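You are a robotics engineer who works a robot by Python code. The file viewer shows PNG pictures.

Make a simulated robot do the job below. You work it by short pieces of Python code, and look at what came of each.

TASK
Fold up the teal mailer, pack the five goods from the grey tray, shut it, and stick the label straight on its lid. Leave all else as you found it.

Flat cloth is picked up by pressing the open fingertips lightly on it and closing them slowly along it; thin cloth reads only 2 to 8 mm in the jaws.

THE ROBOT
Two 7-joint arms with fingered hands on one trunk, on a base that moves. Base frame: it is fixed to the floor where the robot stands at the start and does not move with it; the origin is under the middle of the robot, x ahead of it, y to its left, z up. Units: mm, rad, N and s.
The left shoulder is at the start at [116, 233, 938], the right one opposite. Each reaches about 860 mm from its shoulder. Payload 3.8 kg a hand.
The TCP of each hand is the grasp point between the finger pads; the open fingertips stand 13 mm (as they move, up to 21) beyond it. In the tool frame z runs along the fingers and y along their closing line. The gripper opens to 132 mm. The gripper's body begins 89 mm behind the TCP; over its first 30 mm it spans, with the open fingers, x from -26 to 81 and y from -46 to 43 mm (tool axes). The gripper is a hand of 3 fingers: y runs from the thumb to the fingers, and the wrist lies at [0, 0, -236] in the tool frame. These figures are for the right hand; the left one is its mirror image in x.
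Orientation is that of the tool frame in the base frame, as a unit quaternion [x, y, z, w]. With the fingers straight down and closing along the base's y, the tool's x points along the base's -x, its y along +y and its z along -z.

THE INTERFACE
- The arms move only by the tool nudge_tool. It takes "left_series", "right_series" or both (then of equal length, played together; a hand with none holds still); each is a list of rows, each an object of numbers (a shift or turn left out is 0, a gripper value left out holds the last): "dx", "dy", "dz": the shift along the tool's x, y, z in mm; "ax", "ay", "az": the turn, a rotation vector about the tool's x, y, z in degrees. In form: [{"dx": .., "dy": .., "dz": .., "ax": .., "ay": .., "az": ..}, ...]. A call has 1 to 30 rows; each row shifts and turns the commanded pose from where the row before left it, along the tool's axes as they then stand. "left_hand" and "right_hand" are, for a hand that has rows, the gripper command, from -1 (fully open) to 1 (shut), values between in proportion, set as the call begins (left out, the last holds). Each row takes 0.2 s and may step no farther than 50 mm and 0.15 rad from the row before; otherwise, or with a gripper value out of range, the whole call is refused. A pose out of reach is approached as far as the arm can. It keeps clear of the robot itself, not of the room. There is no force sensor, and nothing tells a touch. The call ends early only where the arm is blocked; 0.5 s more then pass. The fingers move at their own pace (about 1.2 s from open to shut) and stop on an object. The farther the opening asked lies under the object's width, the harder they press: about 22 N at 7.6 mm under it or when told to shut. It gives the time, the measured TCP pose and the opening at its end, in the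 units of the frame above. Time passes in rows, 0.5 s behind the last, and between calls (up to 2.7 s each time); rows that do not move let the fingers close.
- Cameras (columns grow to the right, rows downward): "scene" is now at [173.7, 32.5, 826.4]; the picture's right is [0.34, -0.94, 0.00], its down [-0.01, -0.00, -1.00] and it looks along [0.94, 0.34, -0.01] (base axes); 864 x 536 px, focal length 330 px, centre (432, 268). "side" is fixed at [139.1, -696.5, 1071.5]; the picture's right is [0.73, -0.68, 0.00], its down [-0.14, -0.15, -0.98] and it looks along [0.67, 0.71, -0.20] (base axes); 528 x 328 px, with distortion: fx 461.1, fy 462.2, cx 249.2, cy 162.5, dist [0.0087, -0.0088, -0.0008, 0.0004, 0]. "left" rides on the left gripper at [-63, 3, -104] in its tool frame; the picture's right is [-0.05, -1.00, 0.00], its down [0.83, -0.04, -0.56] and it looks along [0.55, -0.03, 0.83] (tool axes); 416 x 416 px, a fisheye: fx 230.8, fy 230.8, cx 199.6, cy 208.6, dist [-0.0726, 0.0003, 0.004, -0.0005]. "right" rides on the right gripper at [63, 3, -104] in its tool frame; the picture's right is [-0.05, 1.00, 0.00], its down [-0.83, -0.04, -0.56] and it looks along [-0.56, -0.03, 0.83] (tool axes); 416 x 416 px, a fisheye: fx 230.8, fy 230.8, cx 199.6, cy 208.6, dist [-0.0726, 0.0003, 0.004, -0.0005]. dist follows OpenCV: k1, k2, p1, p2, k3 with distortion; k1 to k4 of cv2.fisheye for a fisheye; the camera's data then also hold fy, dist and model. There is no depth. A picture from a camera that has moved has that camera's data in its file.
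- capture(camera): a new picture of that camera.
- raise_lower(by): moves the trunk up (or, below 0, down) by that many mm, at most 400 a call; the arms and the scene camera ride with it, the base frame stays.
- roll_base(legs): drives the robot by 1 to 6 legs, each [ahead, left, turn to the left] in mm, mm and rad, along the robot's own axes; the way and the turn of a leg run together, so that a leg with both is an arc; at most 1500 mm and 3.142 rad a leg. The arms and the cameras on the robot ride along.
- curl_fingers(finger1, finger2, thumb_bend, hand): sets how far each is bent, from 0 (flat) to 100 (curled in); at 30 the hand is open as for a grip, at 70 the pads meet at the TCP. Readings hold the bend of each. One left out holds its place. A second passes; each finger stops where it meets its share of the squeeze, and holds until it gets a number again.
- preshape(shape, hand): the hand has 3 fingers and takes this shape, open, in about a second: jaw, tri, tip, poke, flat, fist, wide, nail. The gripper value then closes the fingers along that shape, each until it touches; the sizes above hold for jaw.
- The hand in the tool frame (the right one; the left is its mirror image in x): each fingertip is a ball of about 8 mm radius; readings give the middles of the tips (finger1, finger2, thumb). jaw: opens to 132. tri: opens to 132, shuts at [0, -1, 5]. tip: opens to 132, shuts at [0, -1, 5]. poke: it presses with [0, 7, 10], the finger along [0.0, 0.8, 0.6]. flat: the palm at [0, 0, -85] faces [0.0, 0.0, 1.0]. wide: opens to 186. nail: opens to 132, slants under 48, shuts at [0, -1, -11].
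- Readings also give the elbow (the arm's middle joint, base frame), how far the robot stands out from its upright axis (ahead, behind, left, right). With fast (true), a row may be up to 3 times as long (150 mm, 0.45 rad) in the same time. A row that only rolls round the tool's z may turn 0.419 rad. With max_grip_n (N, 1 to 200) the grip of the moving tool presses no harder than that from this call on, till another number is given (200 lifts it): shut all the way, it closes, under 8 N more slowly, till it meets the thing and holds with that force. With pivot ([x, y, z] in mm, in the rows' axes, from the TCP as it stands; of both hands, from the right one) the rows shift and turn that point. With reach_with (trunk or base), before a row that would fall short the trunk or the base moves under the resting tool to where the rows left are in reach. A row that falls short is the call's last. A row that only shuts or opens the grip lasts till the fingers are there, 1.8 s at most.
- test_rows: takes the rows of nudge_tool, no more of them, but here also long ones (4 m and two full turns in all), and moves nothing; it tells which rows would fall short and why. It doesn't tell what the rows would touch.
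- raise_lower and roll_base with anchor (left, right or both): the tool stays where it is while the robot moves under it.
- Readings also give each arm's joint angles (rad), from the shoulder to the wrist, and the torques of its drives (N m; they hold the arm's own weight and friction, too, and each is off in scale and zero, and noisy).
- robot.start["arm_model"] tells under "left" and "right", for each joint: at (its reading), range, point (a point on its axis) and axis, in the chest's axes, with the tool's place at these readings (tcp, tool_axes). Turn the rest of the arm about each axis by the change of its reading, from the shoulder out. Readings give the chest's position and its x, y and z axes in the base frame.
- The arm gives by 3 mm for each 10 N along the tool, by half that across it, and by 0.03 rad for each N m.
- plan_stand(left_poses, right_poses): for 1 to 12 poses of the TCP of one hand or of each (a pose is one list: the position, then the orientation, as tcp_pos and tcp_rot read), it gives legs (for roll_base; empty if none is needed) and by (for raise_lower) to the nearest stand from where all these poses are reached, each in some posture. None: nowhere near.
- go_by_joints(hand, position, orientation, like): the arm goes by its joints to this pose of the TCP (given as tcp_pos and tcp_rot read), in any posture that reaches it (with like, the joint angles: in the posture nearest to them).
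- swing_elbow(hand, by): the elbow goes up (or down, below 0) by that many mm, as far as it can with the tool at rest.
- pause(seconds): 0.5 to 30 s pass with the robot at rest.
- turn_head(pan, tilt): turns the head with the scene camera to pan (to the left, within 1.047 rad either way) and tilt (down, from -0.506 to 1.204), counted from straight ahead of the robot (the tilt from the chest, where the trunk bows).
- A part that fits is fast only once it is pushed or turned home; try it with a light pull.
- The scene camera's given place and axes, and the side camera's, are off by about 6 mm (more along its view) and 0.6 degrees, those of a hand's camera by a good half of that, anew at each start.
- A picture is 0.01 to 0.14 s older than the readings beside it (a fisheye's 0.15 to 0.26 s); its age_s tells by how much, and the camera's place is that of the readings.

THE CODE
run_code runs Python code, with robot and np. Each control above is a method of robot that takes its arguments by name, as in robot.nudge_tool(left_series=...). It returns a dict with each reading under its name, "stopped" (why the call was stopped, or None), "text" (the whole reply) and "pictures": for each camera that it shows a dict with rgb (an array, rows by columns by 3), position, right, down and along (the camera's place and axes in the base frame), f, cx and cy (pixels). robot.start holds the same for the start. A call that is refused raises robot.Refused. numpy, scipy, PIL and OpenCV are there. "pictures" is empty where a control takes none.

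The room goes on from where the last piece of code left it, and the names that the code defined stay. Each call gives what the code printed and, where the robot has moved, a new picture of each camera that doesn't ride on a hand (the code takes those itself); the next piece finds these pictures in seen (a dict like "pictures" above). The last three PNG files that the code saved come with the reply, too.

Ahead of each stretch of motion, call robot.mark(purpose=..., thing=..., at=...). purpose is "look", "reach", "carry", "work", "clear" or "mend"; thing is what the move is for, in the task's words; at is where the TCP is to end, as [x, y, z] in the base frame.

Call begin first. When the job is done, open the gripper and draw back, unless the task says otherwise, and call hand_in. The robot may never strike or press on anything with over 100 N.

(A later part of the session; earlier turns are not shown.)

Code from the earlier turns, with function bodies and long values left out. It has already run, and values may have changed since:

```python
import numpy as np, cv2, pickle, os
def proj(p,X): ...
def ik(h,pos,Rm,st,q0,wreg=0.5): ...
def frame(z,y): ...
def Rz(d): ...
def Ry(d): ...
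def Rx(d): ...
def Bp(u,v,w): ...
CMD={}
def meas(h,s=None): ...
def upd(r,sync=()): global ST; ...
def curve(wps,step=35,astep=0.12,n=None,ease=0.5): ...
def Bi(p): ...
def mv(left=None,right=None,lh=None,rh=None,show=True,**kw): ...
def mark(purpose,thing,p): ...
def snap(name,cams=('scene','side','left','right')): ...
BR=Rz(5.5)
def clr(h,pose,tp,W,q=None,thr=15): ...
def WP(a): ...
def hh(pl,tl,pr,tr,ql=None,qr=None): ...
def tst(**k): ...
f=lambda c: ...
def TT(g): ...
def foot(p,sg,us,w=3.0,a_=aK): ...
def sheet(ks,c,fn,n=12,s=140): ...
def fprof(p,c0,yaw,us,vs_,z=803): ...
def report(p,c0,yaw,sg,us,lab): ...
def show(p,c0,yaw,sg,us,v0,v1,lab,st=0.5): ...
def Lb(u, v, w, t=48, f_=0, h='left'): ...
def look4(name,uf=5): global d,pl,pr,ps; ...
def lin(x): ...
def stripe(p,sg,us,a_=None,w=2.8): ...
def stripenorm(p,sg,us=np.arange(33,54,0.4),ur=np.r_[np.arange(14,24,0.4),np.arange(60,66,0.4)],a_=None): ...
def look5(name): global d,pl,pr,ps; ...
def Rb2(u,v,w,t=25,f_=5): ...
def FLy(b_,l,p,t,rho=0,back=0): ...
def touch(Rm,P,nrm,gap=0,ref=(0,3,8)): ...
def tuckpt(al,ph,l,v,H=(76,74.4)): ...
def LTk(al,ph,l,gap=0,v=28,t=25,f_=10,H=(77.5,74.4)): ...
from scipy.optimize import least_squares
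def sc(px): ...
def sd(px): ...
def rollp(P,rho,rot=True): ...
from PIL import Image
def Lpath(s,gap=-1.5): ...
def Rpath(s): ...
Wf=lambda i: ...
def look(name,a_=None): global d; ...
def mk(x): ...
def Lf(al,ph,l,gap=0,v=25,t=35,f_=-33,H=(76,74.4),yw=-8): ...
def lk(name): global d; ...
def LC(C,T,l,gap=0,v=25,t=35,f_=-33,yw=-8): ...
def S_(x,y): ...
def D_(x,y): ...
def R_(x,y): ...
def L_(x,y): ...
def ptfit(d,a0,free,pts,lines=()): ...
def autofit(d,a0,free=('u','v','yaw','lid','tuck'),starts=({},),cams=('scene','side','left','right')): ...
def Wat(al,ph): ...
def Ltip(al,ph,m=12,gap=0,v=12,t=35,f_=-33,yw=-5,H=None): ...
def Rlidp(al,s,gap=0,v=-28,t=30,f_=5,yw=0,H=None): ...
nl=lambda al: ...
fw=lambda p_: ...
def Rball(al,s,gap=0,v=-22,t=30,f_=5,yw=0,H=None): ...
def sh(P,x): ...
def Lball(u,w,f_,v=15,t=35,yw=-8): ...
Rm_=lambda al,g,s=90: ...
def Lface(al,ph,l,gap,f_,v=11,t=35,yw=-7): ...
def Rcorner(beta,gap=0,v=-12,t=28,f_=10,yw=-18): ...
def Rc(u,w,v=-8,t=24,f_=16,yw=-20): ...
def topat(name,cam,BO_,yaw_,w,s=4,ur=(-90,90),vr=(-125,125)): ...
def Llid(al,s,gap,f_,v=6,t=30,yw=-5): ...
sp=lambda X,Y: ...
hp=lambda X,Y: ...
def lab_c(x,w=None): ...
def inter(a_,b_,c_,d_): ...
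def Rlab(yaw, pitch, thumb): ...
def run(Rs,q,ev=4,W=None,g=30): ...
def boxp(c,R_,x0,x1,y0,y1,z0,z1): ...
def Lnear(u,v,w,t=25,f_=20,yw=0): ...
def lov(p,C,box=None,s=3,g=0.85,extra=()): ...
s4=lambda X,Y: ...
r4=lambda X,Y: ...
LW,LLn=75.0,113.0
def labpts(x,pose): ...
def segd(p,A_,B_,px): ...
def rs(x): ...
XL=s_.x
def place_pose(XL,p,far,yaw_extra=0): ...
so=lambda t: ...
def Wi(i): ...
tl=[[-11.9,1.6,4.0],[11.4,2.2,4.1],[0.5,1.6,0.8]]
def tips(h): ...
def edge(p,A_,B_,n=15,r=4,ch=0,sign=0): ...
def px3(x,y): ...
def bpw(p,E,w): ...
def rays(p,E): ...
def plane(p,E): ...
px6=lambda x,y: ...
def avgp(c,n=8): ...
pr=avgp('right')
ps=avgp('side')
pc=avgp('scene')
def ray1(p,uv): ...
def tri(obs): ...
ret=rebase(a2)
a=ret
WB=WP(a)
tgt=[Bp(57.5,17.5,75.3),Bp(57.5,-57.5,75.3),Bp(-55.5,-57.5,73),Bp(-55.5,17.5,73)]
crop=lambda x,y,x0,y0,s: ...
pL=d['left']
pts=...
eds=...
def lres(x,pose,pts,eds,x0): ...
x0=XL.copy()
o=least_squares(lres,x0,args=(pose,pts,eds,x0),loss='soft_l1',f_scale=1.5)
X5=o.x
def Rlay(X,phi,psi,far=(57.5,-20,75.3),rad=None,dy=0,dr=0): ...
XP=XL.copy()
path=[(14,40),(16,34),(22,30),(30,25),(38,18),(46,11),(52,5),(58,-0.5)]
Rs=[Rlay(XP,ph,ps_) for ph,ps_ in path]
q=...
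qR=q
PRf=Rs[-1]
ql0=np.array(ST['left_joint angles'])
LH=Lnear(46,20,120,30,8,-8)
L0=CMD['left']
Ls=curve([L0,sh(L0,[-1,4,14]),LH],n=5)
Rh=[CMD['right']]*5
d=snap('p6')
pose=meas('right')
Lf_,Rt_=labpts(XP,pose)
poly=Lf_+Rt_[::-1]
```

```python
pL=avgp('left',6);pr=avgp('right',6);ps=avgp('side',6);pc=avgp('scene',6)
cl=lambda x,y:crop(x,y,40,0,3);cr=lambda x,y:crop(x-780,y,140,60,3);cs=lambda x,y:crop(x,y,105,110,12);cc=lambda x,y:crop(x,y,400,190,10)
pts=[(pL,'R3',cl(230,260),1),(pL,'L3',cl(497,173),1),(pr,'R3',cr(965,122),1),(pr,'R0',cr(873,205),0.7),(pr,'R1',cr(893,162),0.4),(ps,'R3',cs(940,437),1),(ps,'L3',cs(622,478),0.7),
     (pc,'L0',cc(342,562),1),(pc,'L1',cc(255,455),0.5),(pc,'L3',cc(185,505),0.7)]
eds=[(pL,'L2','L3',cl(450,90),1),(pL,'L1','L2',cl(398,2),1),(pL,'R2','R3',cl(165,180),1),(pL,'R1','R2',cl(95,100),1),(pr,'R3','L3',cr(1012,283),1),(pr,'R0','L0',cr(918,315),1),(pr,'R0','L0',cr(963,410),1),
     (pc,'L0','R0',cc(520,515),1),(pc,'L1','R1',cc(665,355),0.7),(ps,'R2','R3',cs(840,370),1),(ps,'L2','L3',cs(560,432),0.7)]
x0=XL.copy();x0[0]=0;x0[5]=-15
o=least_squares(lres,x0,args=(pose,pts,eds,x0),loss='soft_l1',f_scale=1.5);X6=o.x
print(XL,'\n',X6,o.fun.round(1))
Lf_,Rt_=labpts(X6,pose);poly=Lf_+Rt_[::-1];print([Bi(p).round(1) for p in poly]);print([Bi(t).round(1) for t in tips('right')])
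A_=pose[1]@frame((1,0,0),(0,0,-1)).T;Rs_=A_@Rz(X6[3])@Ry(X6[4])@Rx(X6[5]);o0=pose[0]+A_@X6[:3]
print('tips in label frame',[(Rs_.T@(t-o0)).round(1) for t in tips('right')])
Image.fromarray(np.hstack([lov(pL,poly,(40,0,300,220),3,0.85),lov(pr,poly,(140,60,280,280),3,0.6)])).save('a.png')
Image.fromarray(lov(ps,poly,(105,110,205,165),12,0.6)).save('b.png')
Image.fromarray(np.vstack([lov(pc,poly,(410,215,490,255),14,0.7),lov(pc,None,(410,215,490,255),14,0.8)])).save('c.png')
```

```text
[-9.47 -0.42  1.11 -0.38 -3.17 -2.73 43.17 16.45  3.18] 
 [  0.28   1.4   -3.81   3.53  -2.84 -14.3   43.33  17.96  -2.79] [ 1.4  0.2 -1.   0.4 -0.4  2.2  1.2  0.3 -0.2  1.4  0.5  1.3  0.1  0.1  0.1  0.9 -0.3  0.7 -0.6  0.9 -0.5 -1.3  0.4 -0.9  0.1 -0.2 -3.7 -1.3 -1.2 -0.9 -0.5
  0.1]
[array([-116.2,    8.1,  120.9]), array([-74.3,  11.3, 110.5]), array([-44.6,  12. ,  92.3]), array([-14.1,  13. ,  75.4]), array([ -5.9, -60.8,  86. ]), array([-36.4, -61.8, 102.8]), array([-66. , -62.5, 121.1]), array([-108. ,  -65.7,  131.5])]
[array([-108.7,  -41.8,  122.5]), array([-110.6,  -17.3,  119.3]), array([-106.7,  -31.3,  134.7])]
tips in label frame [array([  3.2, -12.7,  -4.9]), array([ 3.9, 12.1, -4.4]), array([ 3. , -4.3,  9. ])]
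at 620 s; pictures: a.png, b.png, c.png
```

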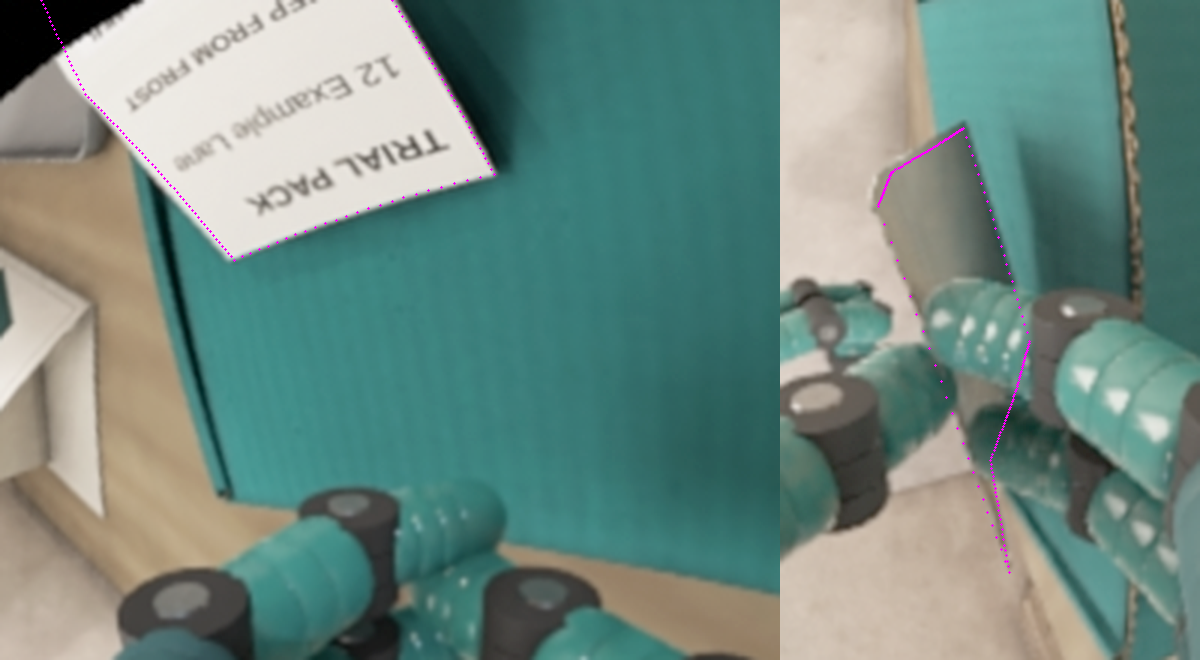

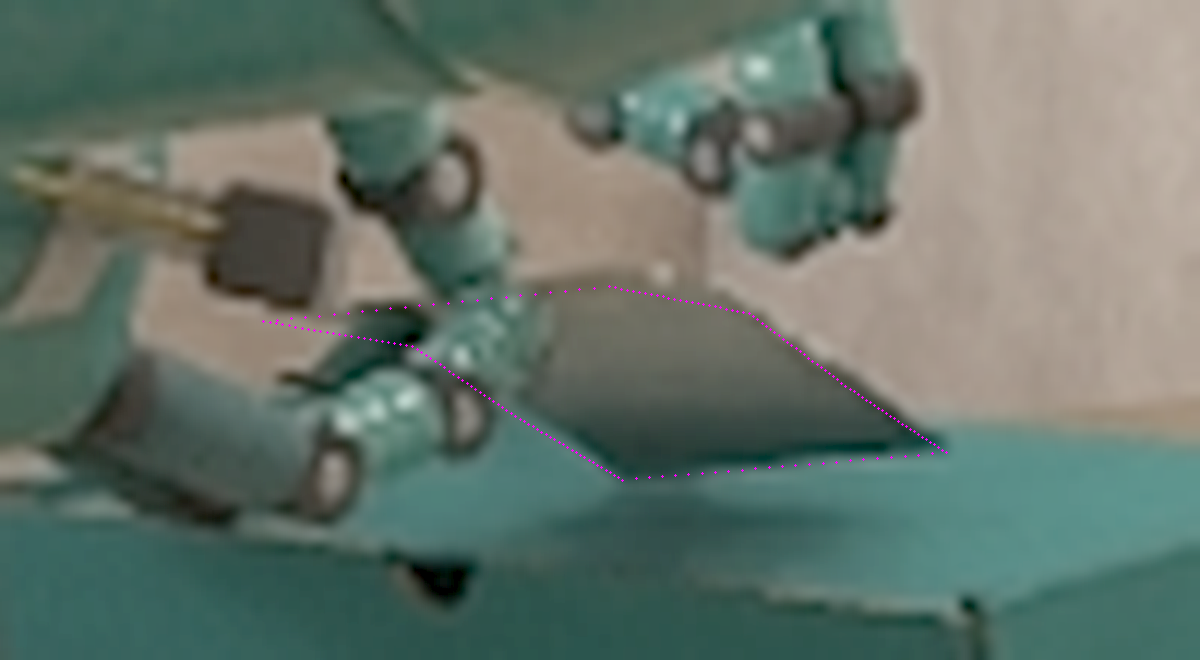

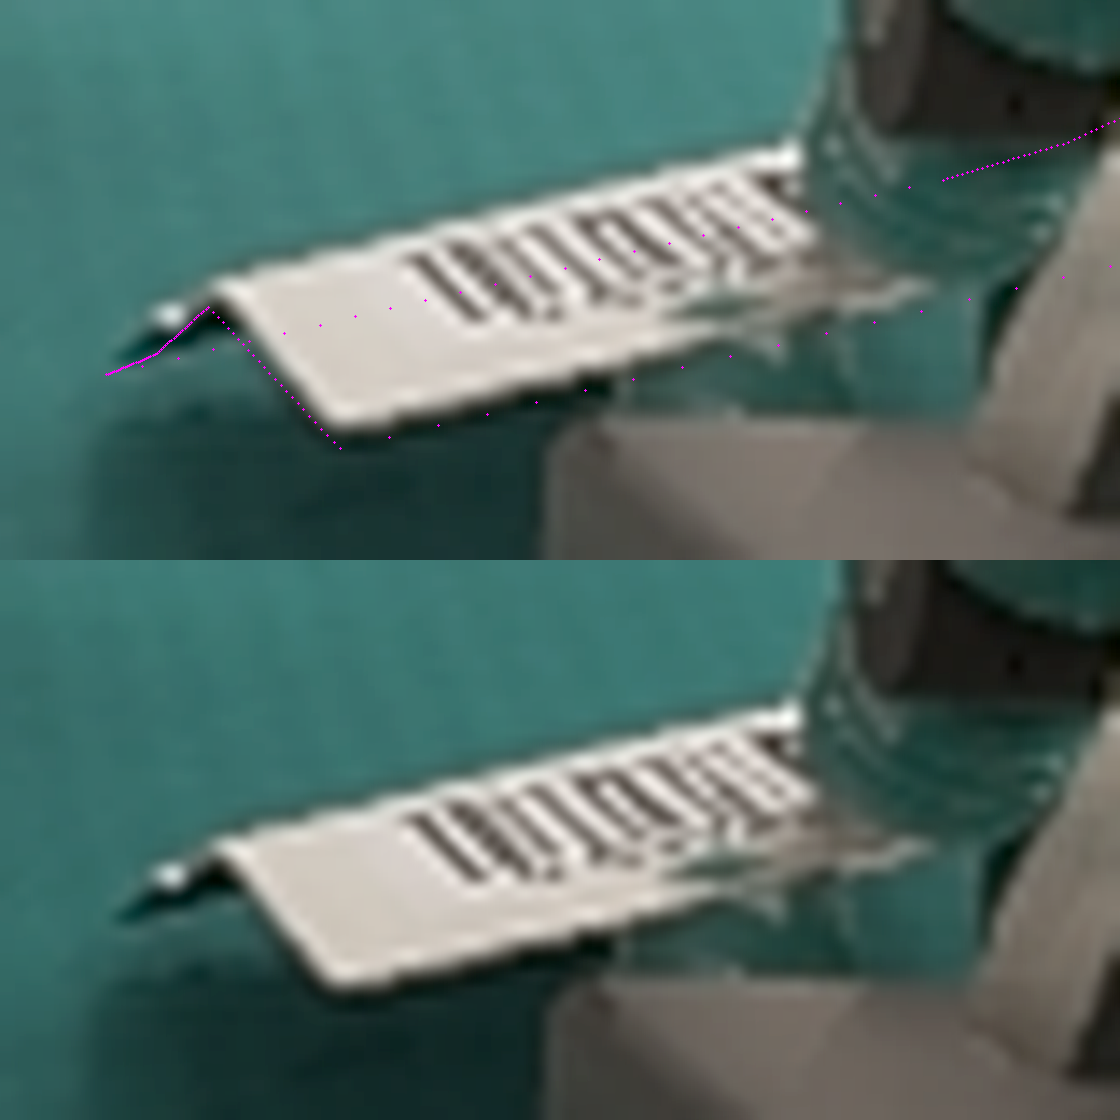

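```python
tr=[list(t) for t in ST['right_fingertips']]
X6b=X6.copy();X6b[2]+=1.0;X6b[0]-=1.0;X6b[7]=16.5;X6b[8]=3.2
PH2=Rlay(X6b,18,35.8,far=(56,-21,85))
R0=CMD['right']
mid=Rlay(X6b,15,33,far=(10,-24,90))
Rs=curve([R0,mid,PH2],n=8)
q=np.array(ST['right_joint angles'])
for P in Rs:
    q,e=ik('right',*P,ST,q,0.5);Lf_,Rt_=labpts(X6b,P)
    print(Bi(P[0]).round(1),q[4:],round(e,1),f(clr('right',P,tr,WB,q,15)),Bi(Lf_[3]).round(1),Bi(Rt_[3]).round(1),hh(CMD['left'],tl,P,tr)[0])
print(tst(right=Rs))
for ph,ps_ in path:
    P=Rlay(X6b,ph,ps_);q,e=ik('right',*P,ST,q,0.5);print((ph,ps_),Bi(P[0]).round(1),q[4:],round(e,1),f(clr('right',P,tr,WB,q,15)),hh(Lnear(38,-21.5,82,30,8,-8),tl,P,TT(14),None,q),hh(LH,tl,P,tr,None,q))
```

```text
[-110.1  -30.9  131.4] [-0.27 -1.6  -1.3 ] 0.0 {} [-14.   11.7  77.4] [ -7.  -62.4  86.2] 133.3
[-105.9  -29.5  135.4] [-0.24 -1.61 -1.28] 0.0 {} [-9.1 12.4 82.2] [ -3.9 -62.2  88.6] 128.1
[-99.  -28.  139.1] [-0.22 -1.62 -1.26] 0.0 {} [-1.2 12.9 86.8] [  1.6 -61.9  90.4] 120.4
[-90.  -26.3 141. ] [-0.19 -1.62 -1.24] 0.0 {} [ 8.7 13.4 89.6] [  9.1 -61.6  90. ] 111.2
[-78.6 -24.8 141. ] [-0.15 -1.59 -1.24] 0.0 {} [19.5 14.7 88.3] [ 19.5 -60.3  88.3] 100.3
[-64.5 -23.9 141. ] [-0.11 -1.55 -1.25] 0.0 {} [32.8 15.6 86.8] [ 32.8 -59.4  86.8] 87.2
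[-50.6 -23.4 141. ] [-0.08 -1.51 -1.26] 0.0 {} [45.9 16.2 85.5] [ 45.9 -58.8  85.5] 74.7
[-40.  -23.1 140.9] [-0.06 -1.48 -1.27] 0.0 {} [56.  16.5 84.5] [ 56.  -58.5  84.5] 65.6
every row is in reach
(14, 40) [-36.4 -22.1 132.5] [-0.17 -1.47 -1.22] 0.0 {} (36.4, 3, 44) (63.5, 9, 29)
(16, 34) [-40.3 -22.1 128.1] [-0.14 -1.47 -1.24] 0.0 {} (40.1, 4, 44) (68.5, 8, 44)
(22, 30) [-41.2 -22.1 128.1] [ 0.02 -1.47 -1.29] 0.0 {} (39.7, 4, 44) (69.0, 8, 44)
(30, 25) [-41.1 -22.1 127.9] [ 0.23 -1.46 -1.36] 0.0 {} (38.2, 4, 44) (68.7, 8, 44)
(38, 18) [-40.6 -22.1 124.8] [ 0.43 -1.45 -1.44] 0.0 {} (36.9, 4, 44) (65.5, 4, 37)
(46, 11) [-38.5 -22.1 120.8] [ 0.62 -1.45 -1.54] 0.0 {} (34.6, 4, 43) (56.7, 4, 34)
(52, 5) [-36.  -22.1 116.3] [ 0.74 -1.45 -1.61] 0.0 {} (29.9, 4, 39) (49.4, 4, 34)
(58, -0.5) [-32.4 -22.1 112. ] [ 0.86 -1.46 -1.7 ] 0.0 {} (22.4, 3, 37) (42.3, 4, 34)
at 622 s; pictures: scene, side
```

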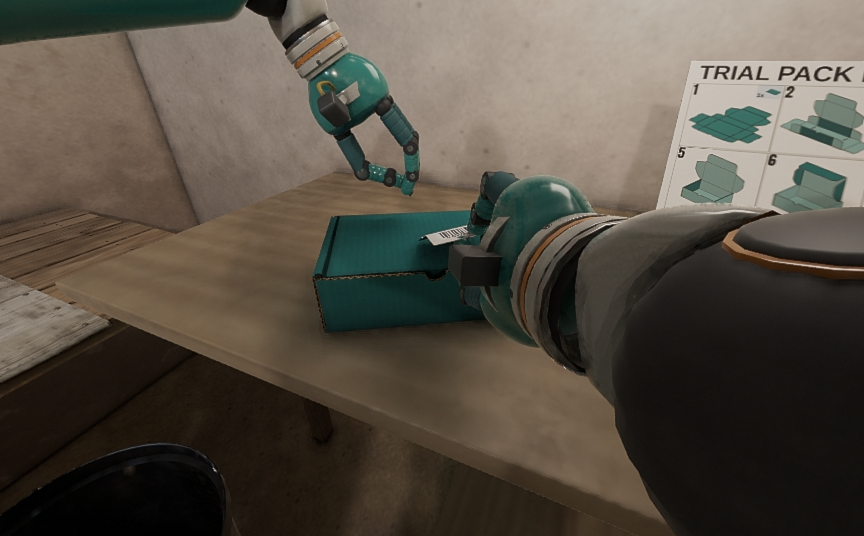

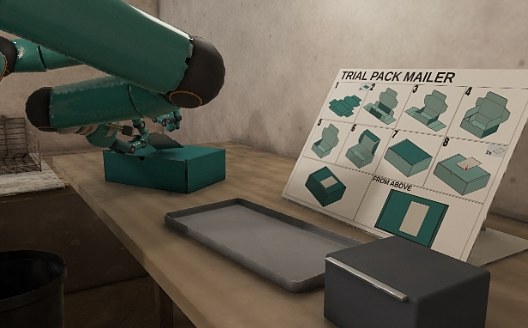

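```python
mark('mend','label',PH2[0])
r=mv(None,Rs)
d=snap('p7');pose=meas('right')
pL=avgp('left',6);pr=avgp('right',6);ps=avgp('side',6)
Lf_,Rt_=labpts(X6b,pose);poly=Lf_+Rt_[::-1];print([Bi(p).round(1) for p in poly])
Image.fromarray(lov(pL,poly,(40,0,260,200),6,0.95,[(tgt,(0,255,0))])).save('a.png')
Image.fromarray(lov(pr,poly,(140,60,280,280),5,0.6,[(tgt,(0,255,0))])).save('b.png')
Image.fromarray(lov(ps,poly,(125,105,225,165),12,0.6,[(tgt,(0,255,0))])).save('c.png')
```

```text
t 624.7 stopped: None chest [168.2, 142.1, 1178.3]
left box [ 57.3  23.2 124.6] err [-0.5  1.6  0.4] fkerr [-1.   1.5  1.4] rot [-0.  -0.4 -0.1] F [ 0.4  0.1 -0.3] gap 0.0 wide [72.0, 72.0, 70.0]
   tips [[45.6, 21.4, 120.2], [69.1, 17.7, 124.1], [57.5, 21.3, 124.8]] tool [[-11.9, 1.6, 4.0], [12.2, 2.1, 3.9], [0.5, 1.6, 0.8]] q [1.264, 0.634, -0.777, 1.154, -1.691, 1.292, 2.222]
right box [-38.9 -20.8 142.6] err [1.1 2.3 1.7] fkerr [0.6 1.1 2. ] rot [ 0.2 -0.1 -0. ] F [-2.6 -0.1 -2.4] gap 0.9 wide [71.0, 69.0, 71.0]
   tips [[-37.2, -32.3, 134.3], [-37.9, -6.9, 135.2], [-34.1, -23.0, 147.9]] tool [[12.7, 4.0, 5.2], [-12.0, 9.8, 3.0], [0.3, -7.0, 2.6]] q [1.262, 0.576, -1.4, 1.991, -0.056, -1.484, -1.276]
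[array([-40.4,  18.8, 140.8]), array([  0.9,  18.8, 127.4]), array([ 29.6,  18.9, 107.7]), array([57.2, 18.9, 86.4]), array([ 57.1, -56.1,  86.2]), array([ 29.5, -56.1, 107.4]), array([  0.8, -56.2, 127.1]), array([-40.4, -56.2, 140.5])]
at 627 s; pictures: scene, side, a.png, b.png, c.png
```

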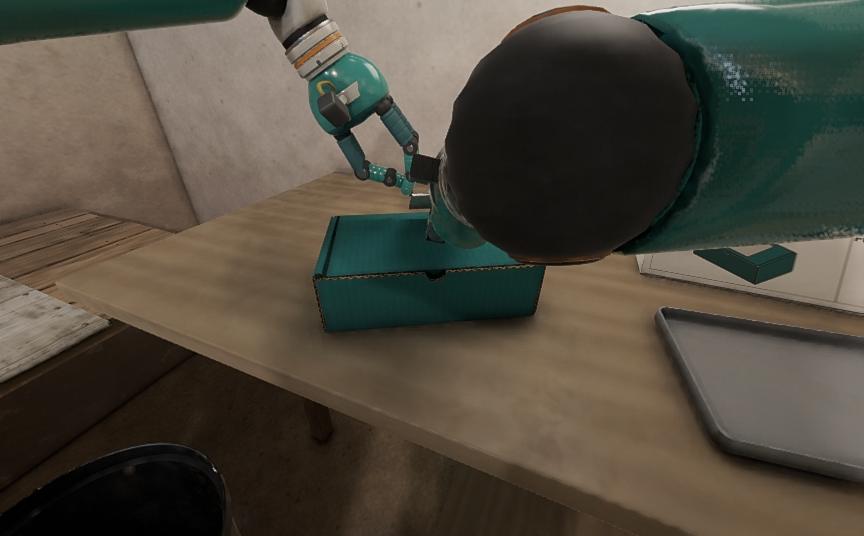

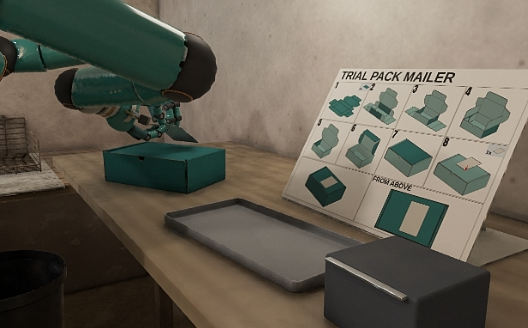

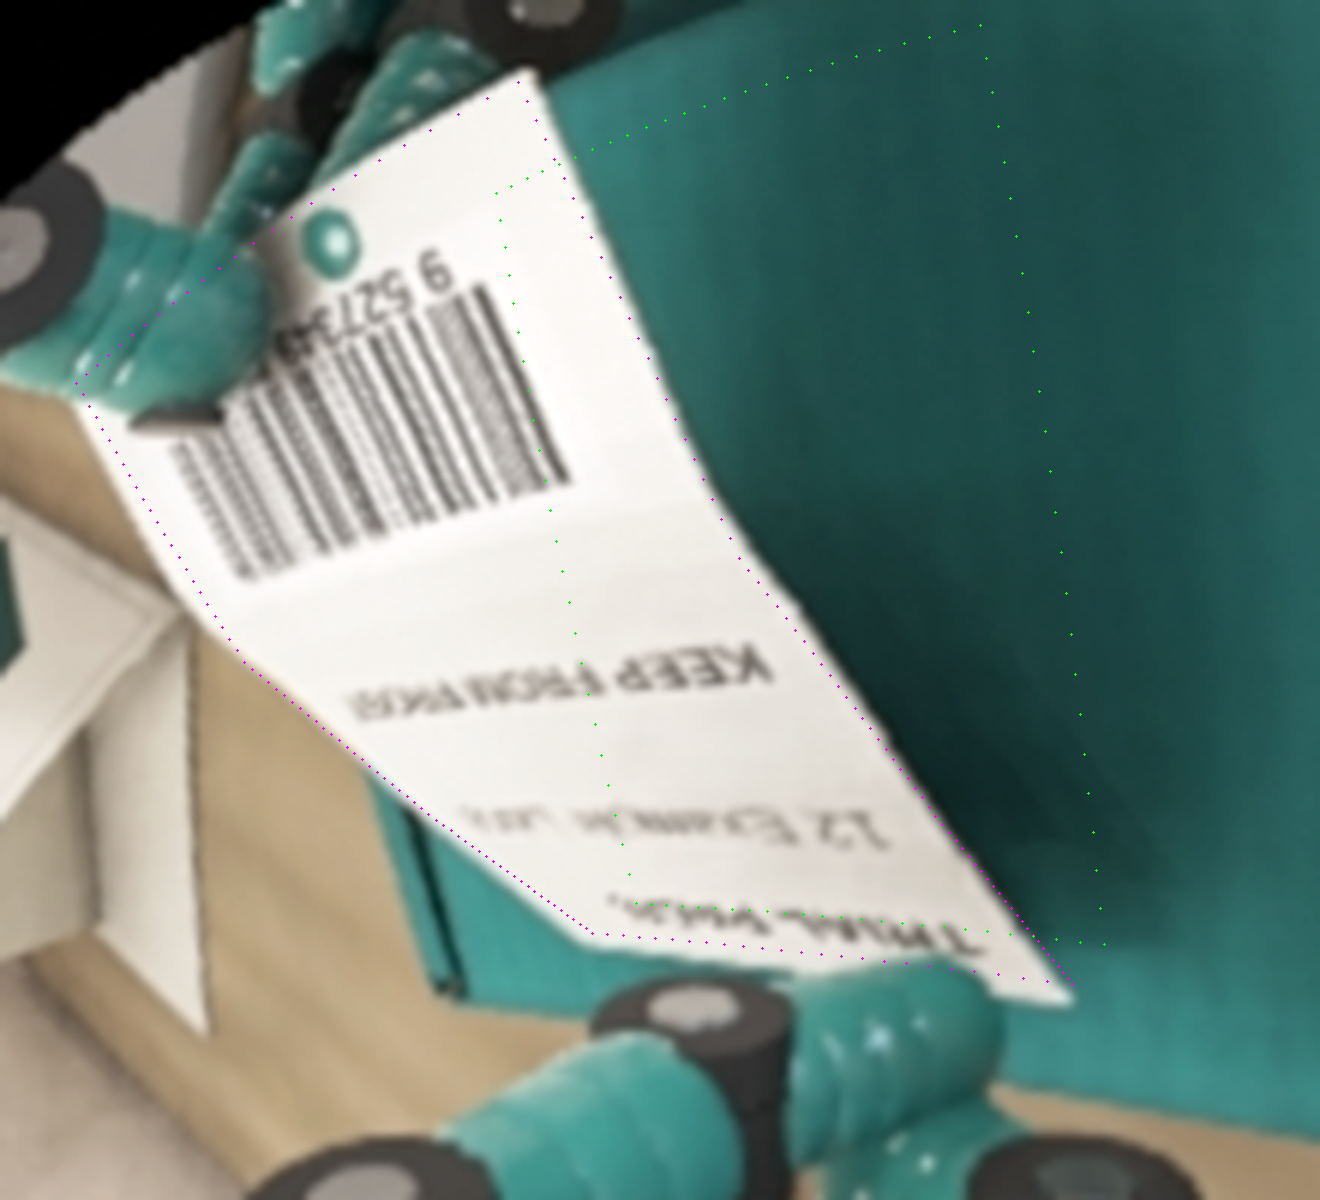

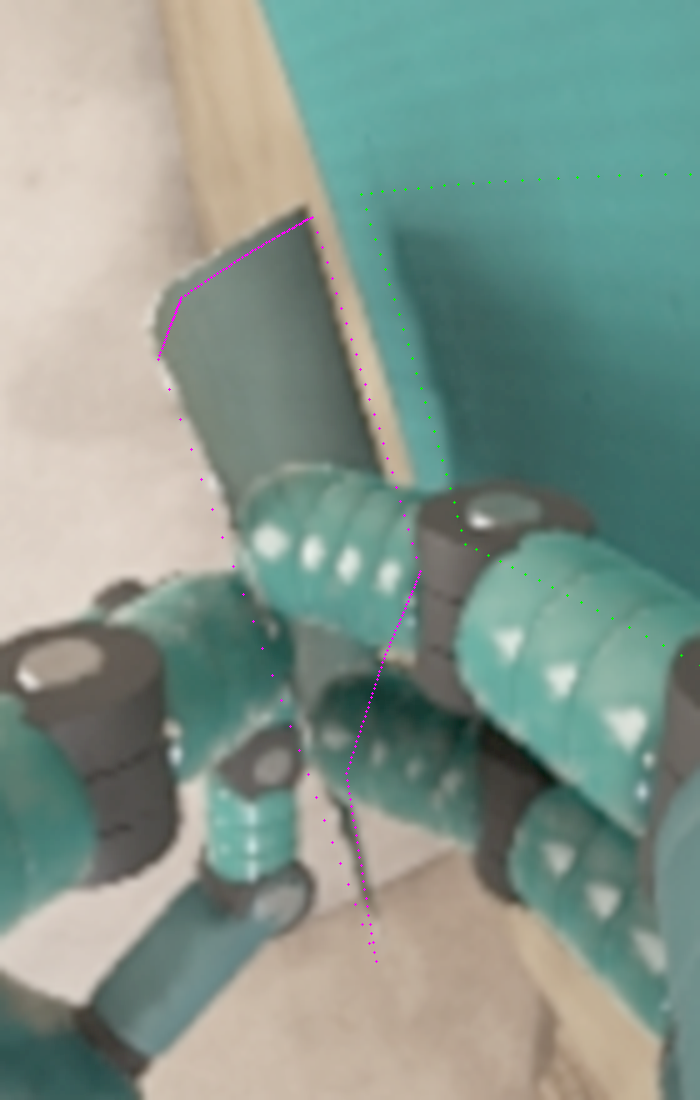

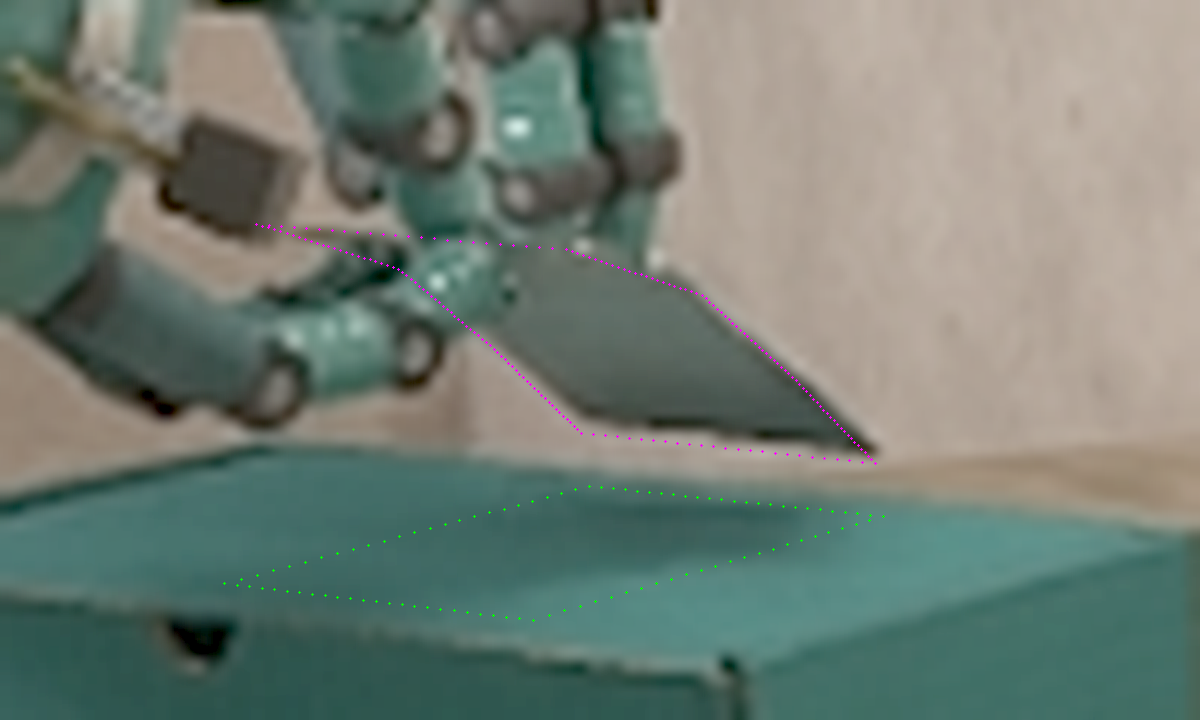

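```python
c6=lambda x,y:crop(x,y,40,0,6);cr=lambda x,y:crop(x,y,140,60,5);cs=lambda x,y:crop(x,y,125,105,12)
Ef=np.vstack([edge(pL,c6(600,948),c6(800,976),10,2),edge(pL,c6(1005,997),c6(1062,1003),4,2)])
En=edge(pL,c6(330,182),c6(520,74),10,2)
Eb=np.array([c6(*q) for q in [(245,580),(275,570),(325,553),(345,546),(375,535),(415,524),(432,519),(457,511),(492,501),(530,492),(565,484)]])
Ek=edge(pL,c6(1010,1088),c6(1310,1138),12,3)
N=[plane(pL,E) for E in (Ef,En,Eb)];print([(n.round(3),round(e,3)) for n,e in N])
for idx in ((0,1),(0,2),(0,1,2)):
    v_=np.linalg.svd(np.array([N[i][0] for i in idx]))[2][-1];v_*=np.sign(v_[1]);print(idx,'yaw',np.degrees(np.arctan2(-v_[0],v_[1])).round(2),'roll',np.degrees(np.arcsin(v_[2])).round(2))
Q=bpw(pL,np.vstack([Ek,edge(pL,c6(475,1010),c6(580,1022),6,3)]),76);c=np.polyfit(Q[:,1],Q[:,0],1);print('back edge',np.degrees(np.arctan(-c[0])).round(2),c[1])
pts=[(pL,'R3',c6(582,943),1),(pL,'L3',c6(1077,1004),1),(pL,'L0',c6(532,66),1),(pr,'R3',cr(306,207),1),(pr,'R0',cr(155,345),0.5),(ps,'R3',cs(880,452),1),(ps,'L3',cs(585,412),0.7)]
eds=[(pL,'L0','L1',c6(640,320),1),(pL,'L1','L2',c6(800,607),1),(pL,'L2','L3',c6(960,838),1),(pL,'R0','R1',c6(75,405),1),(pL,'R0','R1',c6(150,550),1),(pL,'R1','R2',c6(300,712),1),(pL,'R2','R3',c6(480,865),1),(pL,'L0','R0',c6(330,182),1),
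     (pr,'R3','L3',cr(378,465),1),(pr,'R0','L0',cr(232,525),1),(pr,'R0','L0',cr(335,810),1),(pr,'R1','R2',cr(220,255),1),(ps,'R2','R3',cs(800,368),1),(ps,'R0','L0',cs(330,228),0.7)]
o=least_squares(lres,X6b,args=(pose,pts,eds,X6b),loss='soft_l1',f_scale=1.5);X7=o.x
print(X6b,'\n',X7,o.fun.round(1))
Lf_,Rt_=labpts(X7,pose);poly=Lf_+Rt_[::-1];print([Bi(p).round(1) for p in poly])
e_=BR.T@(Lf_[3]-Rt_[3]);print('yaw',np.degrees(np.arctan2(-e_[0],e_[1])),'roll',np.degrees(np.arcsin(e_[2]/75)))
```

```text
[(array([-0.86,  0.01, -0.51]), np.float64(0.049)), (array([ 0.9 , -0.  , -0.43]), np.float64(0.013)), (array([-1.  ,  0.01, -0.03]), np.float64(0.025))]
(0, 1) yaw -0.25 roll 0.35
(0, 2) yaw -0.68 roll -0.38
(0, 1, 2) yaw -0.41 roll 0.35
back edge 0.02 79.24817133692153
[ -0.72   1.4   -2.81   3.53  -2.84 -14.3   43.33  16.5    3.2 ] 
 [ -1.21   0.08  -3.87   4.47  -4.31 -15.99  40.49  16.81   1.64] [-0.2  0.8 -1.8 -3.2 -0.8  0.7 -1.7  2.3  0.2  0.5  0.  -0.1 -0.1  1.1  0.  -0.7  0.1  1.6  2.3 -0.3 -0.2  0.5  1.1 -1.1  0.5 -1.9 -0.6  0.7 -0.9]
[array([-42. ,  17.8, 138.8]), array([ -3.1,  18.2, 127.4]), array([ 27.2,  18.3, 107.6]), array([57. , 18.3, 87. ]), array([ 58.3, -56.6,  88.5]), array([ 28.5, -56.7, 109.2]), array([ -1.9, -56.8, 129. ]), array([-40.8, -57.2, 140.3])]
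yaw 0.949815223740182 roll -1.190428937876515
at 627 s; pictures: none, as the robot has not moved
```

```python
X8=X6b.copy();X8[6]=40.5;X8[0]=-1.2
FAR=(57.3,-21.3,73.3)
path=[(19,36),(22,32.5),(27,28),(33,23),(39,17.5),(45,12),(50,7),(54,3),(57,0.2),(58,-0.8)]
Rs=[Rlay(X8,ph,ps_,FAR,rad=72.0,dy=0.3) for ph,ps_ in path]
Rs=[Rlay(X8,18.5,36,(57,-21.2,79),rad=72.0,dy=0.15)]+Rs
q=np.array(ST['right_joint angles'])
print(Bi(CMD['right'][0]))
for P in Rs:
    q,e=ik('right',*P,ST,q,0.5);print(Bi(P[0]).round(1),q[4:],round(e,1),f(clr('right',P,tr,WB,q,12)),hh(CMD['left'],tl,P,tr,None,q)[0])
t_=tst(right=Rs);print(t_)
assert 'every row' in t_
mark('carry','label',Rs[-1][0])
r=mv(None,Rs)
d=snap('p8');pose=meas('right')
pL=avgp('left',4);pr=avgp('right',4);ps=avgp('side',4)
Image.fromarray(lov(pL,None,(40,0,260,200),6,0.95,[(tgt,(0,255,0))])).save('a.png')
Image.fromarray(lov(pr,None,(100,20,340,300),4,0.6,[(tgt,(0,255,0))])).save('b.png')
Image.fromarray(lov(ps,None,(125,105,225,165),12,0.6,[(tgt,(0,255,0))])).save('c.png')
```

```text
[-40.02 -23.08 140.95]
[-37.7 -23.5 136. ] [-0.05 -1.46 -1.28] 0.0 {} 65.0
[-37.3 -23.9 130.6] [-0.05 -1.45 -1.28] 0.0 {} 65.9
[-38.9 -23.9 128.8] [ 0.02 -1.45 -1.3 ] 0.0 {} 67.6
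[-40.2 -23.9 127. ] [ 0.15 -1.45 -1.34] 0.0 {} 69.0
[-40.6 -23.9 124.7] [ 0.3  -1.45 -1.4 ] 0.0 {} 69.2
[-40.4 -23.9 121.4] [ 0.45 -1.44 -1.46] 0.0 {} 65.6
[-39.2 -23.9 117.7] [ 0.59 -1.44 -1.53] 0.0 {} 59.1
[-37.6 -23.9 113.6] [ 0.7  -1.44 -1.59] 0.0 {} 53.6
[-35.8 -23.9 110.2] [ 0.78 -1.44 -1.64] 0.0 {} 49.3
[-34.1 -23.9 107.7] [ 0.84 -1.45 -1.69] 0.0 {} 46.1
[-33.5 -23.9 106.8] [ 0.86 -1.45 -1.7 ] 0.0 {} 45.2
every row is in reach
t 631.9 stopped: None chest [168.3, 142.0, 1178.1]
left box [ 57.3  23.1 124.7] err [-0.6  1.5  0.5] fkerr [-1.1  1.   1.7] rot [-0.  -0.4 -0.1] F [ 0.3  0.2 -0.1] gap 0.0 wide [72.0, 72.0, 70.0]
   tips [[45.5, 21.3, 120.3], [69.0, 17.6, 124.2], [57.5, 21.2, 124.9]] tool [[-11.9, 1.6, 4.0], [12.2, 2.1, 3.9], [0.5, 1.6, 0.8]] q [1.264, 0.634, -0.775, 1.155, -1.691, 1.292, 2.222]
right box [-31.4 -21.3 107.7] err [2.1 2.5 0.9] fkerr [0.3 1.4 1. ] rot [ 0.4 -0.  -0.2] F [-2.1 -0.1 -0.1] gap 0.8 wide [71.0, 69.0, 71.0]
   tips [[-35.4, -32.9, 100.2], [-35.5, -7.4, 101.5], [-24.3, -23.5, 108.7]] tool [[12.7, 4.0, 5.2], [-12.0, 9.8, 3.0], [0.3, -7.0, 2.6]] q [1.429, 0.524, -1.208, 1.649, 0.88, -1.436, -1.684]
at 634 s; pictures: scene, side, a.png, b.png, c.png
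```

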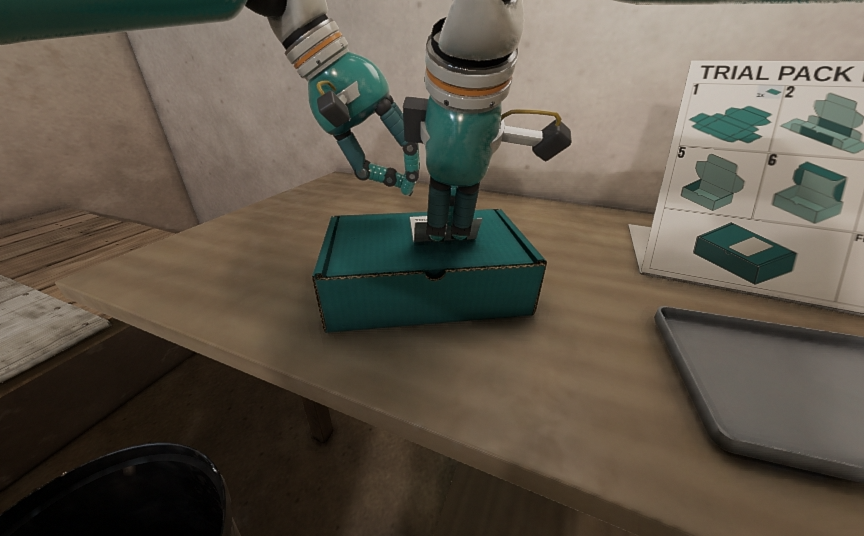

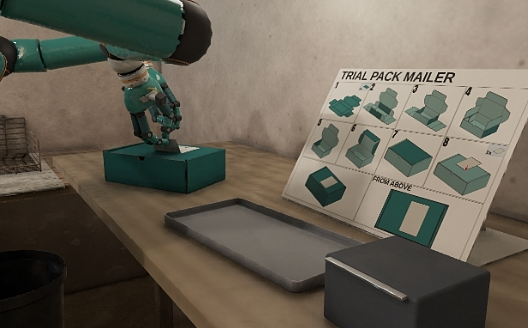

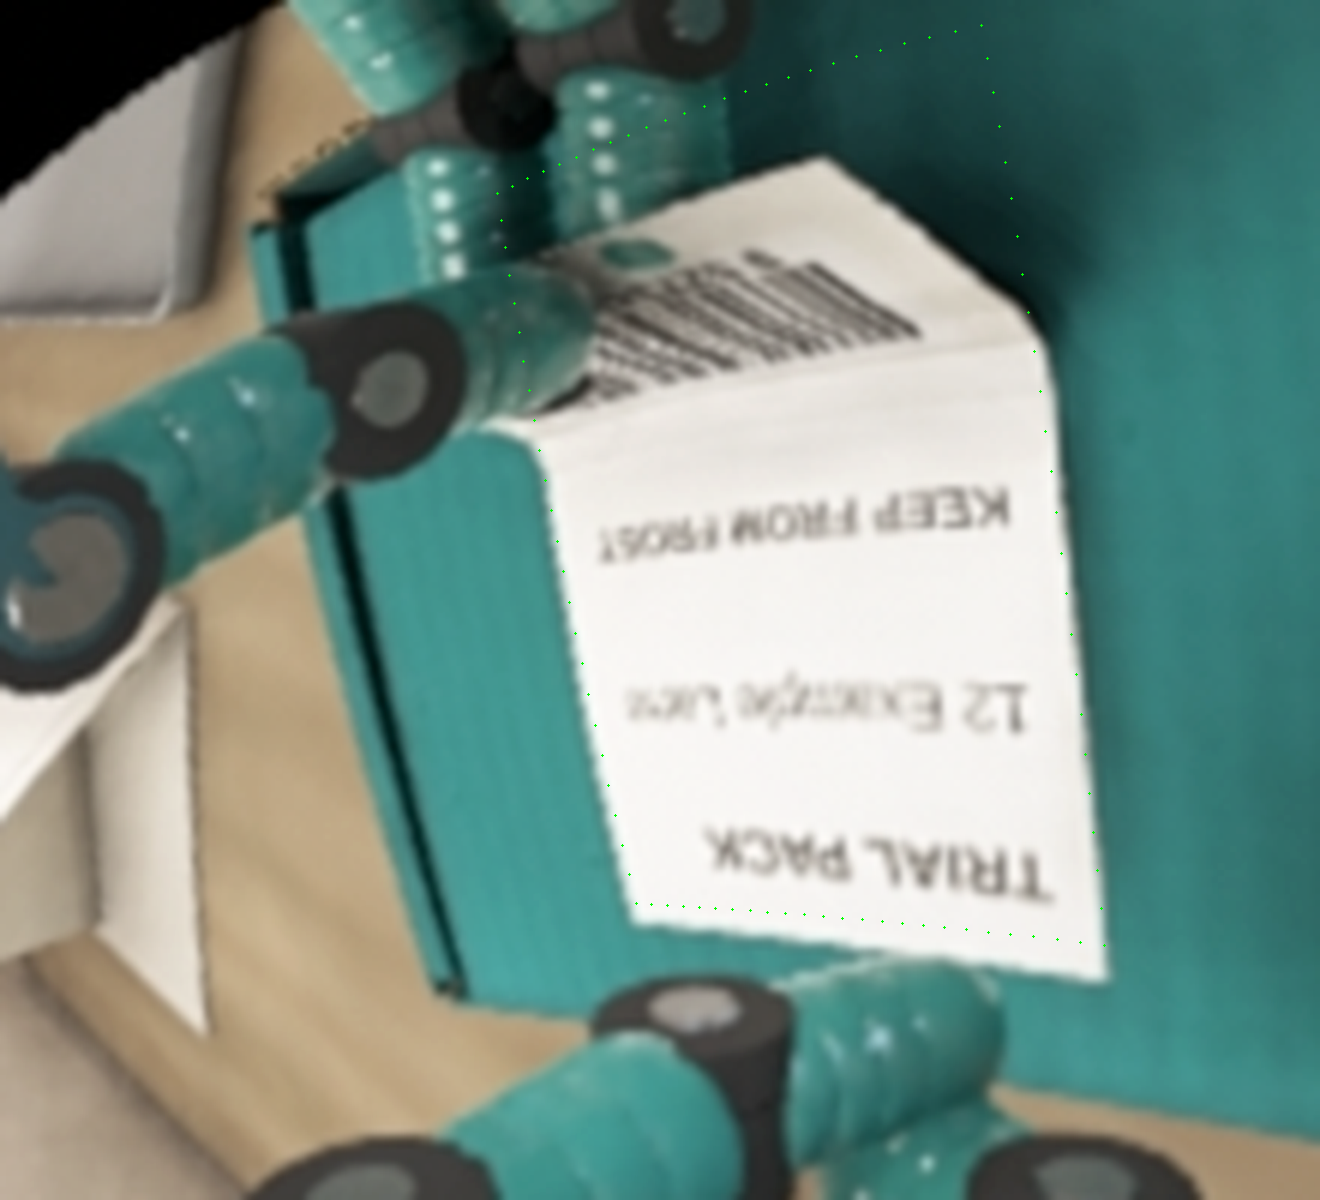

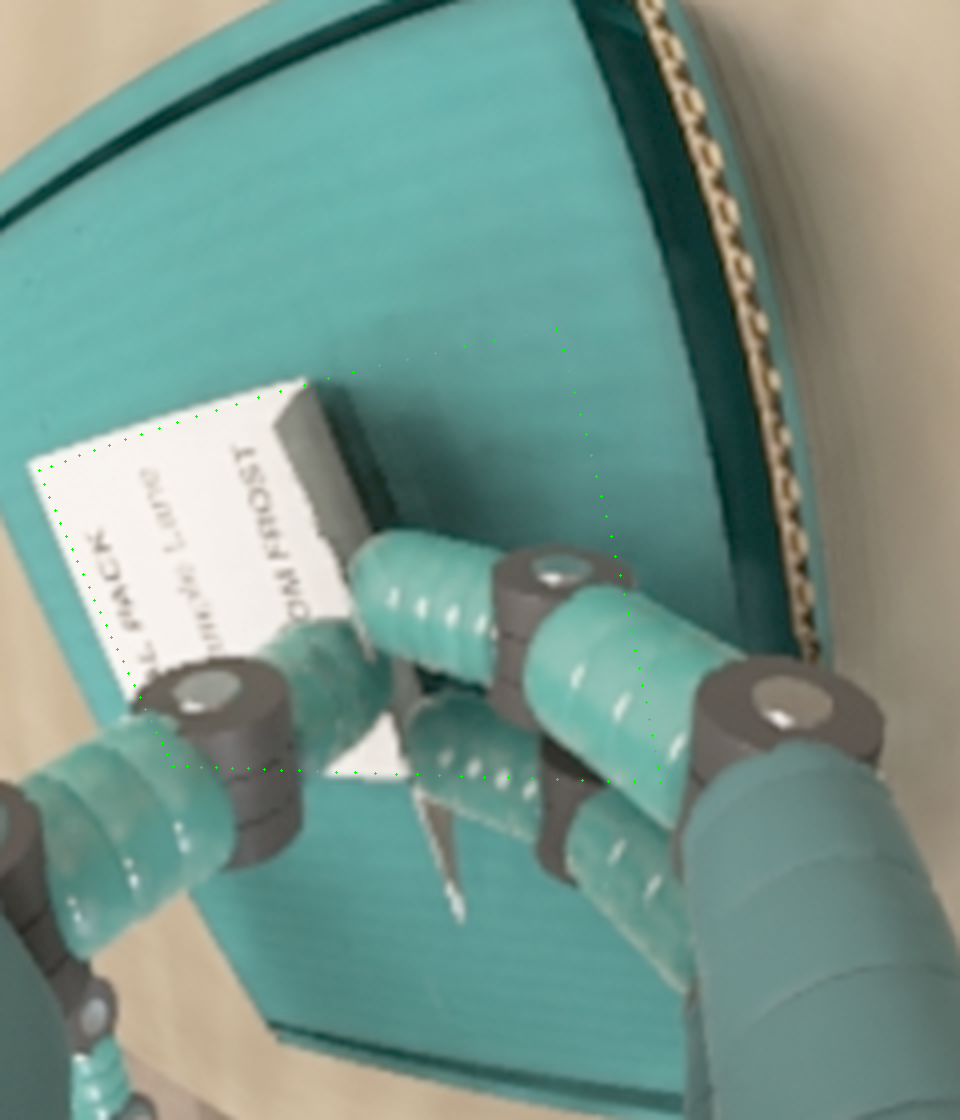

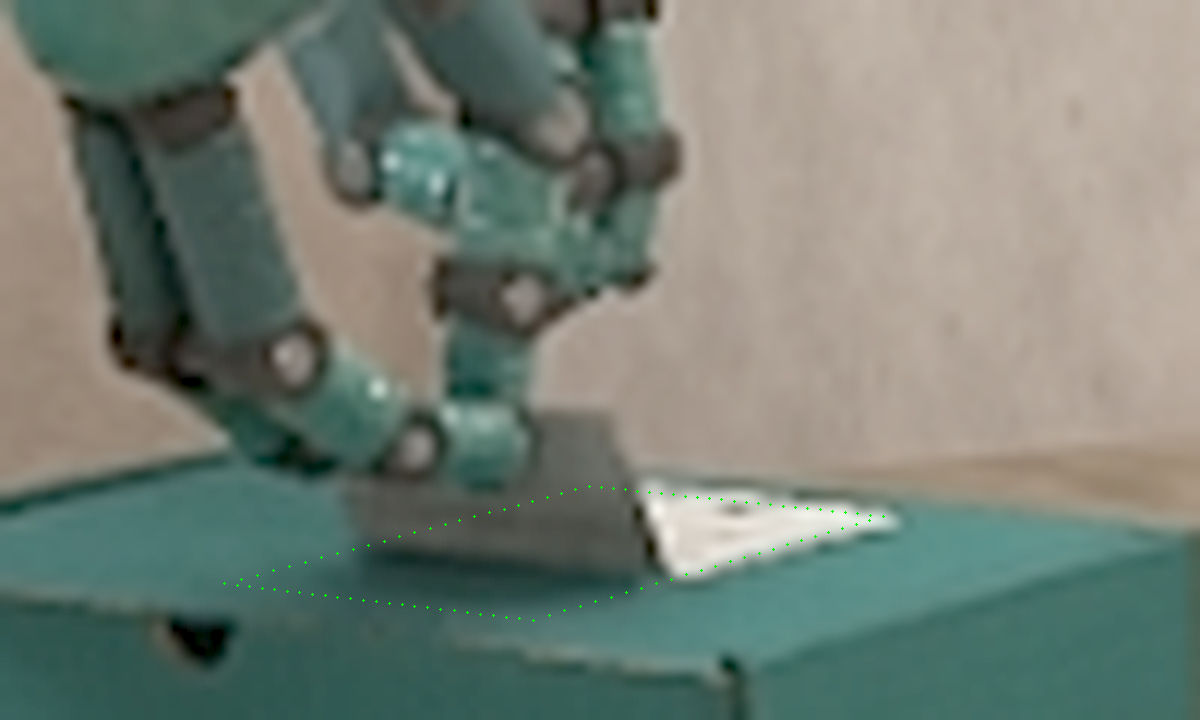

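```python
def linefit(p,E,w,along):
    Q=bpw(p,E,w)
    if along=='v': c=np.polyfit(Q[:,1],Q[:,0],1);return round(float(np.degrees(np.arctan(-c[0]))),2),round(float(np.polyval(c,-20)),1)
    c=np.polyfit(Q[:,0],Q[:,1],1);return round(float(np.degrees(np.arctan(c[0]))),2),round(float(np.polyval(c,30)),1)
print('far',linefit(pL,np.vstack([edge(pL,c6(645,924),c6(850,945),10,2),edge(pL,c6(1010,969),c6(1095,979),4,2)]),76,'v'))
print('left',linefit(pL,edge(pL,c6(1062,470),c6(1107,960),14,2),75.5,'u'),'right',linefit(pL,edge(pL,c6(555,540),c6(630,905),14,2),75.5,'u'))
print('back',linefit(pL,np.vstack([Ek,edge(pL,c6(475,1010),c6(580,1022),6,3)]),76,'v'))
qR=np.array(ST['right_joint angles']);ql0=np.array(ST['left_joint angles']);PR=CMD['right']
for u_,t in [(38,30),(33,30),(33,35),(28,35),(28,38)]:
    P=Lnear(u_,-21.5,82,t,8,-8);ql,e=ik('left',*P,ST,ql0,0.5)
    print(u_,t,ql[4:],hh(P,tl,PR,tr,ql,qR),hh(P,tl,PR,TT(14),ql,qR),hh(P,tl,PR,TT(30),ql,qR),f(clr('left',P,tl,WB,ql,8)))
```

```text
far (-1.24, 61.3)
left (-1.49, 18.3) right (-2.47, -58.2)
back (0.11, 79.3)
38 30 [-1.74  1.21  2.22] (24.6, 3, 34) (23.5, 3, 37) (18.5, 4, 38) {'b': (7.8, 'f2.14'), 'lid': (-0.4, 'f1.14')}
33 30 [-1.75  1.21  2.24] (19.9, 3, 34) (18.5, 3, 37) (13.5, 4, 38) {'lid': (-0.1, 'f1.14')}
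33 35 [-1.7   1.18  2.17] (22.2, 3, 34) (18.9, 4, 37) (14.1, 4, 38) {'lid': (-0.1, 'f1.14')}
28 35 [-1.7   1.18  2.2 ] (17.8, 3, 34) (14.0, 4, 37) (9.1, 4, 38) {'lid': (0.2, 'f1.14')}
28 38 [-1.67  1.16  2.15] (18.5, 4, 36) (14.7, 4, 37) (10.0, 4, 38) {'lid': (0.2, 'f1.14')}
at 634 s; pictures: none, as the robot has not moved
```

```python
c0=Bp(15,-20,75);Rr_=Rz(1.2)
PR2=(c0+Rr_@(PR[0]-c0)+BR@np.array([-0.5,0.8,-0.3]),Rr_@PR[1])
LP=lambda u,v,w:Lnear(u,v,w,33,8,-8)
Ls=curve([CMD['left'],LP(38,-10,104),LP(33.5,-21.5,88)],n=5)+[LP(33,-21.5,83.5),LP(33,-21.5,80.5),LP(33,-21.5,79)]
Rs=curve([PR,PR2],n=3)+[PR2]*5
for A_,B_ in zip(Ls,Rs): print(hh(A_,tl,B_,tr)[0],end=' ')
t_=tst(left=Ls,right=Rs);print(t_);assert 'every row' in t_
mark('work','label',Ls[-1][0])
r=mv(Ls,Rs)
d=snap('p9')
Image.fromarray(lov(d['left'],None,None,3,0.9,[(tgt,(0,255,0))])).save('a.png')
Image.fromarray(lov(d['right'],None,(100,20,340,300),4,0.6,[(tgt,(0,255,0))])).save('b.png')
Image.fromarray(lov(d['side'],None,(125,105,225,165),12,0.6,[(tgt,(0,255,0))])).save('c.png')
```

```text
38.9 30.9 24.2 20.6 20.3 20.8 21.7 22.3 every row is in reach
t 638.6 stopped: None chest [167.7, 143.3, 1177.1]
left box [ 46.4 -19.   89.2] err [1.5 0.8 6.2] fkerr [0.5 1.9 4.3] rot [-0.3  0.   0.2] F [-0.6  0.8  9.6] gap 0.0 wide [72.0, 72.0, 70.0]
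   tips [[34.0, -22.0, 85.3], [58.0, -25.3, 88.9], [47.0, -20.9, 88.1]] tool [[-12.3, 2.6, 4.4], [12.2, 2.8, 4.3], [0.7, 0.8, 2.0]] q [1.229, 0.536, -0.796, 1.093, -1.71, 1.189, 2.206]
right box [-30.9 -23.1 107.4] err [3.  1.  0.9] fkerr [ 1.5  2.2 -0.6] rot [ 0.3  0.  -0.1] F [-1.3  1.3 -1.2] gap 0.4 wide [71.0, 69.0, 70.0]
   tips [[-34.6, -34.7, 99.9], [-35.3, -9.3, 101.1], [-23.2, -24.6, 107.2]] tool [[12.7, 4.0, 5.2], [-12.0, 9.8, 3.0], [-0.2, -6.9, 3.9]] q [1.426, 0.531, -1.21, 1.651, 0.881, -1.421, -1.707]
at 639 s; pictures: scene, side, a.png, b.png, c.png
```

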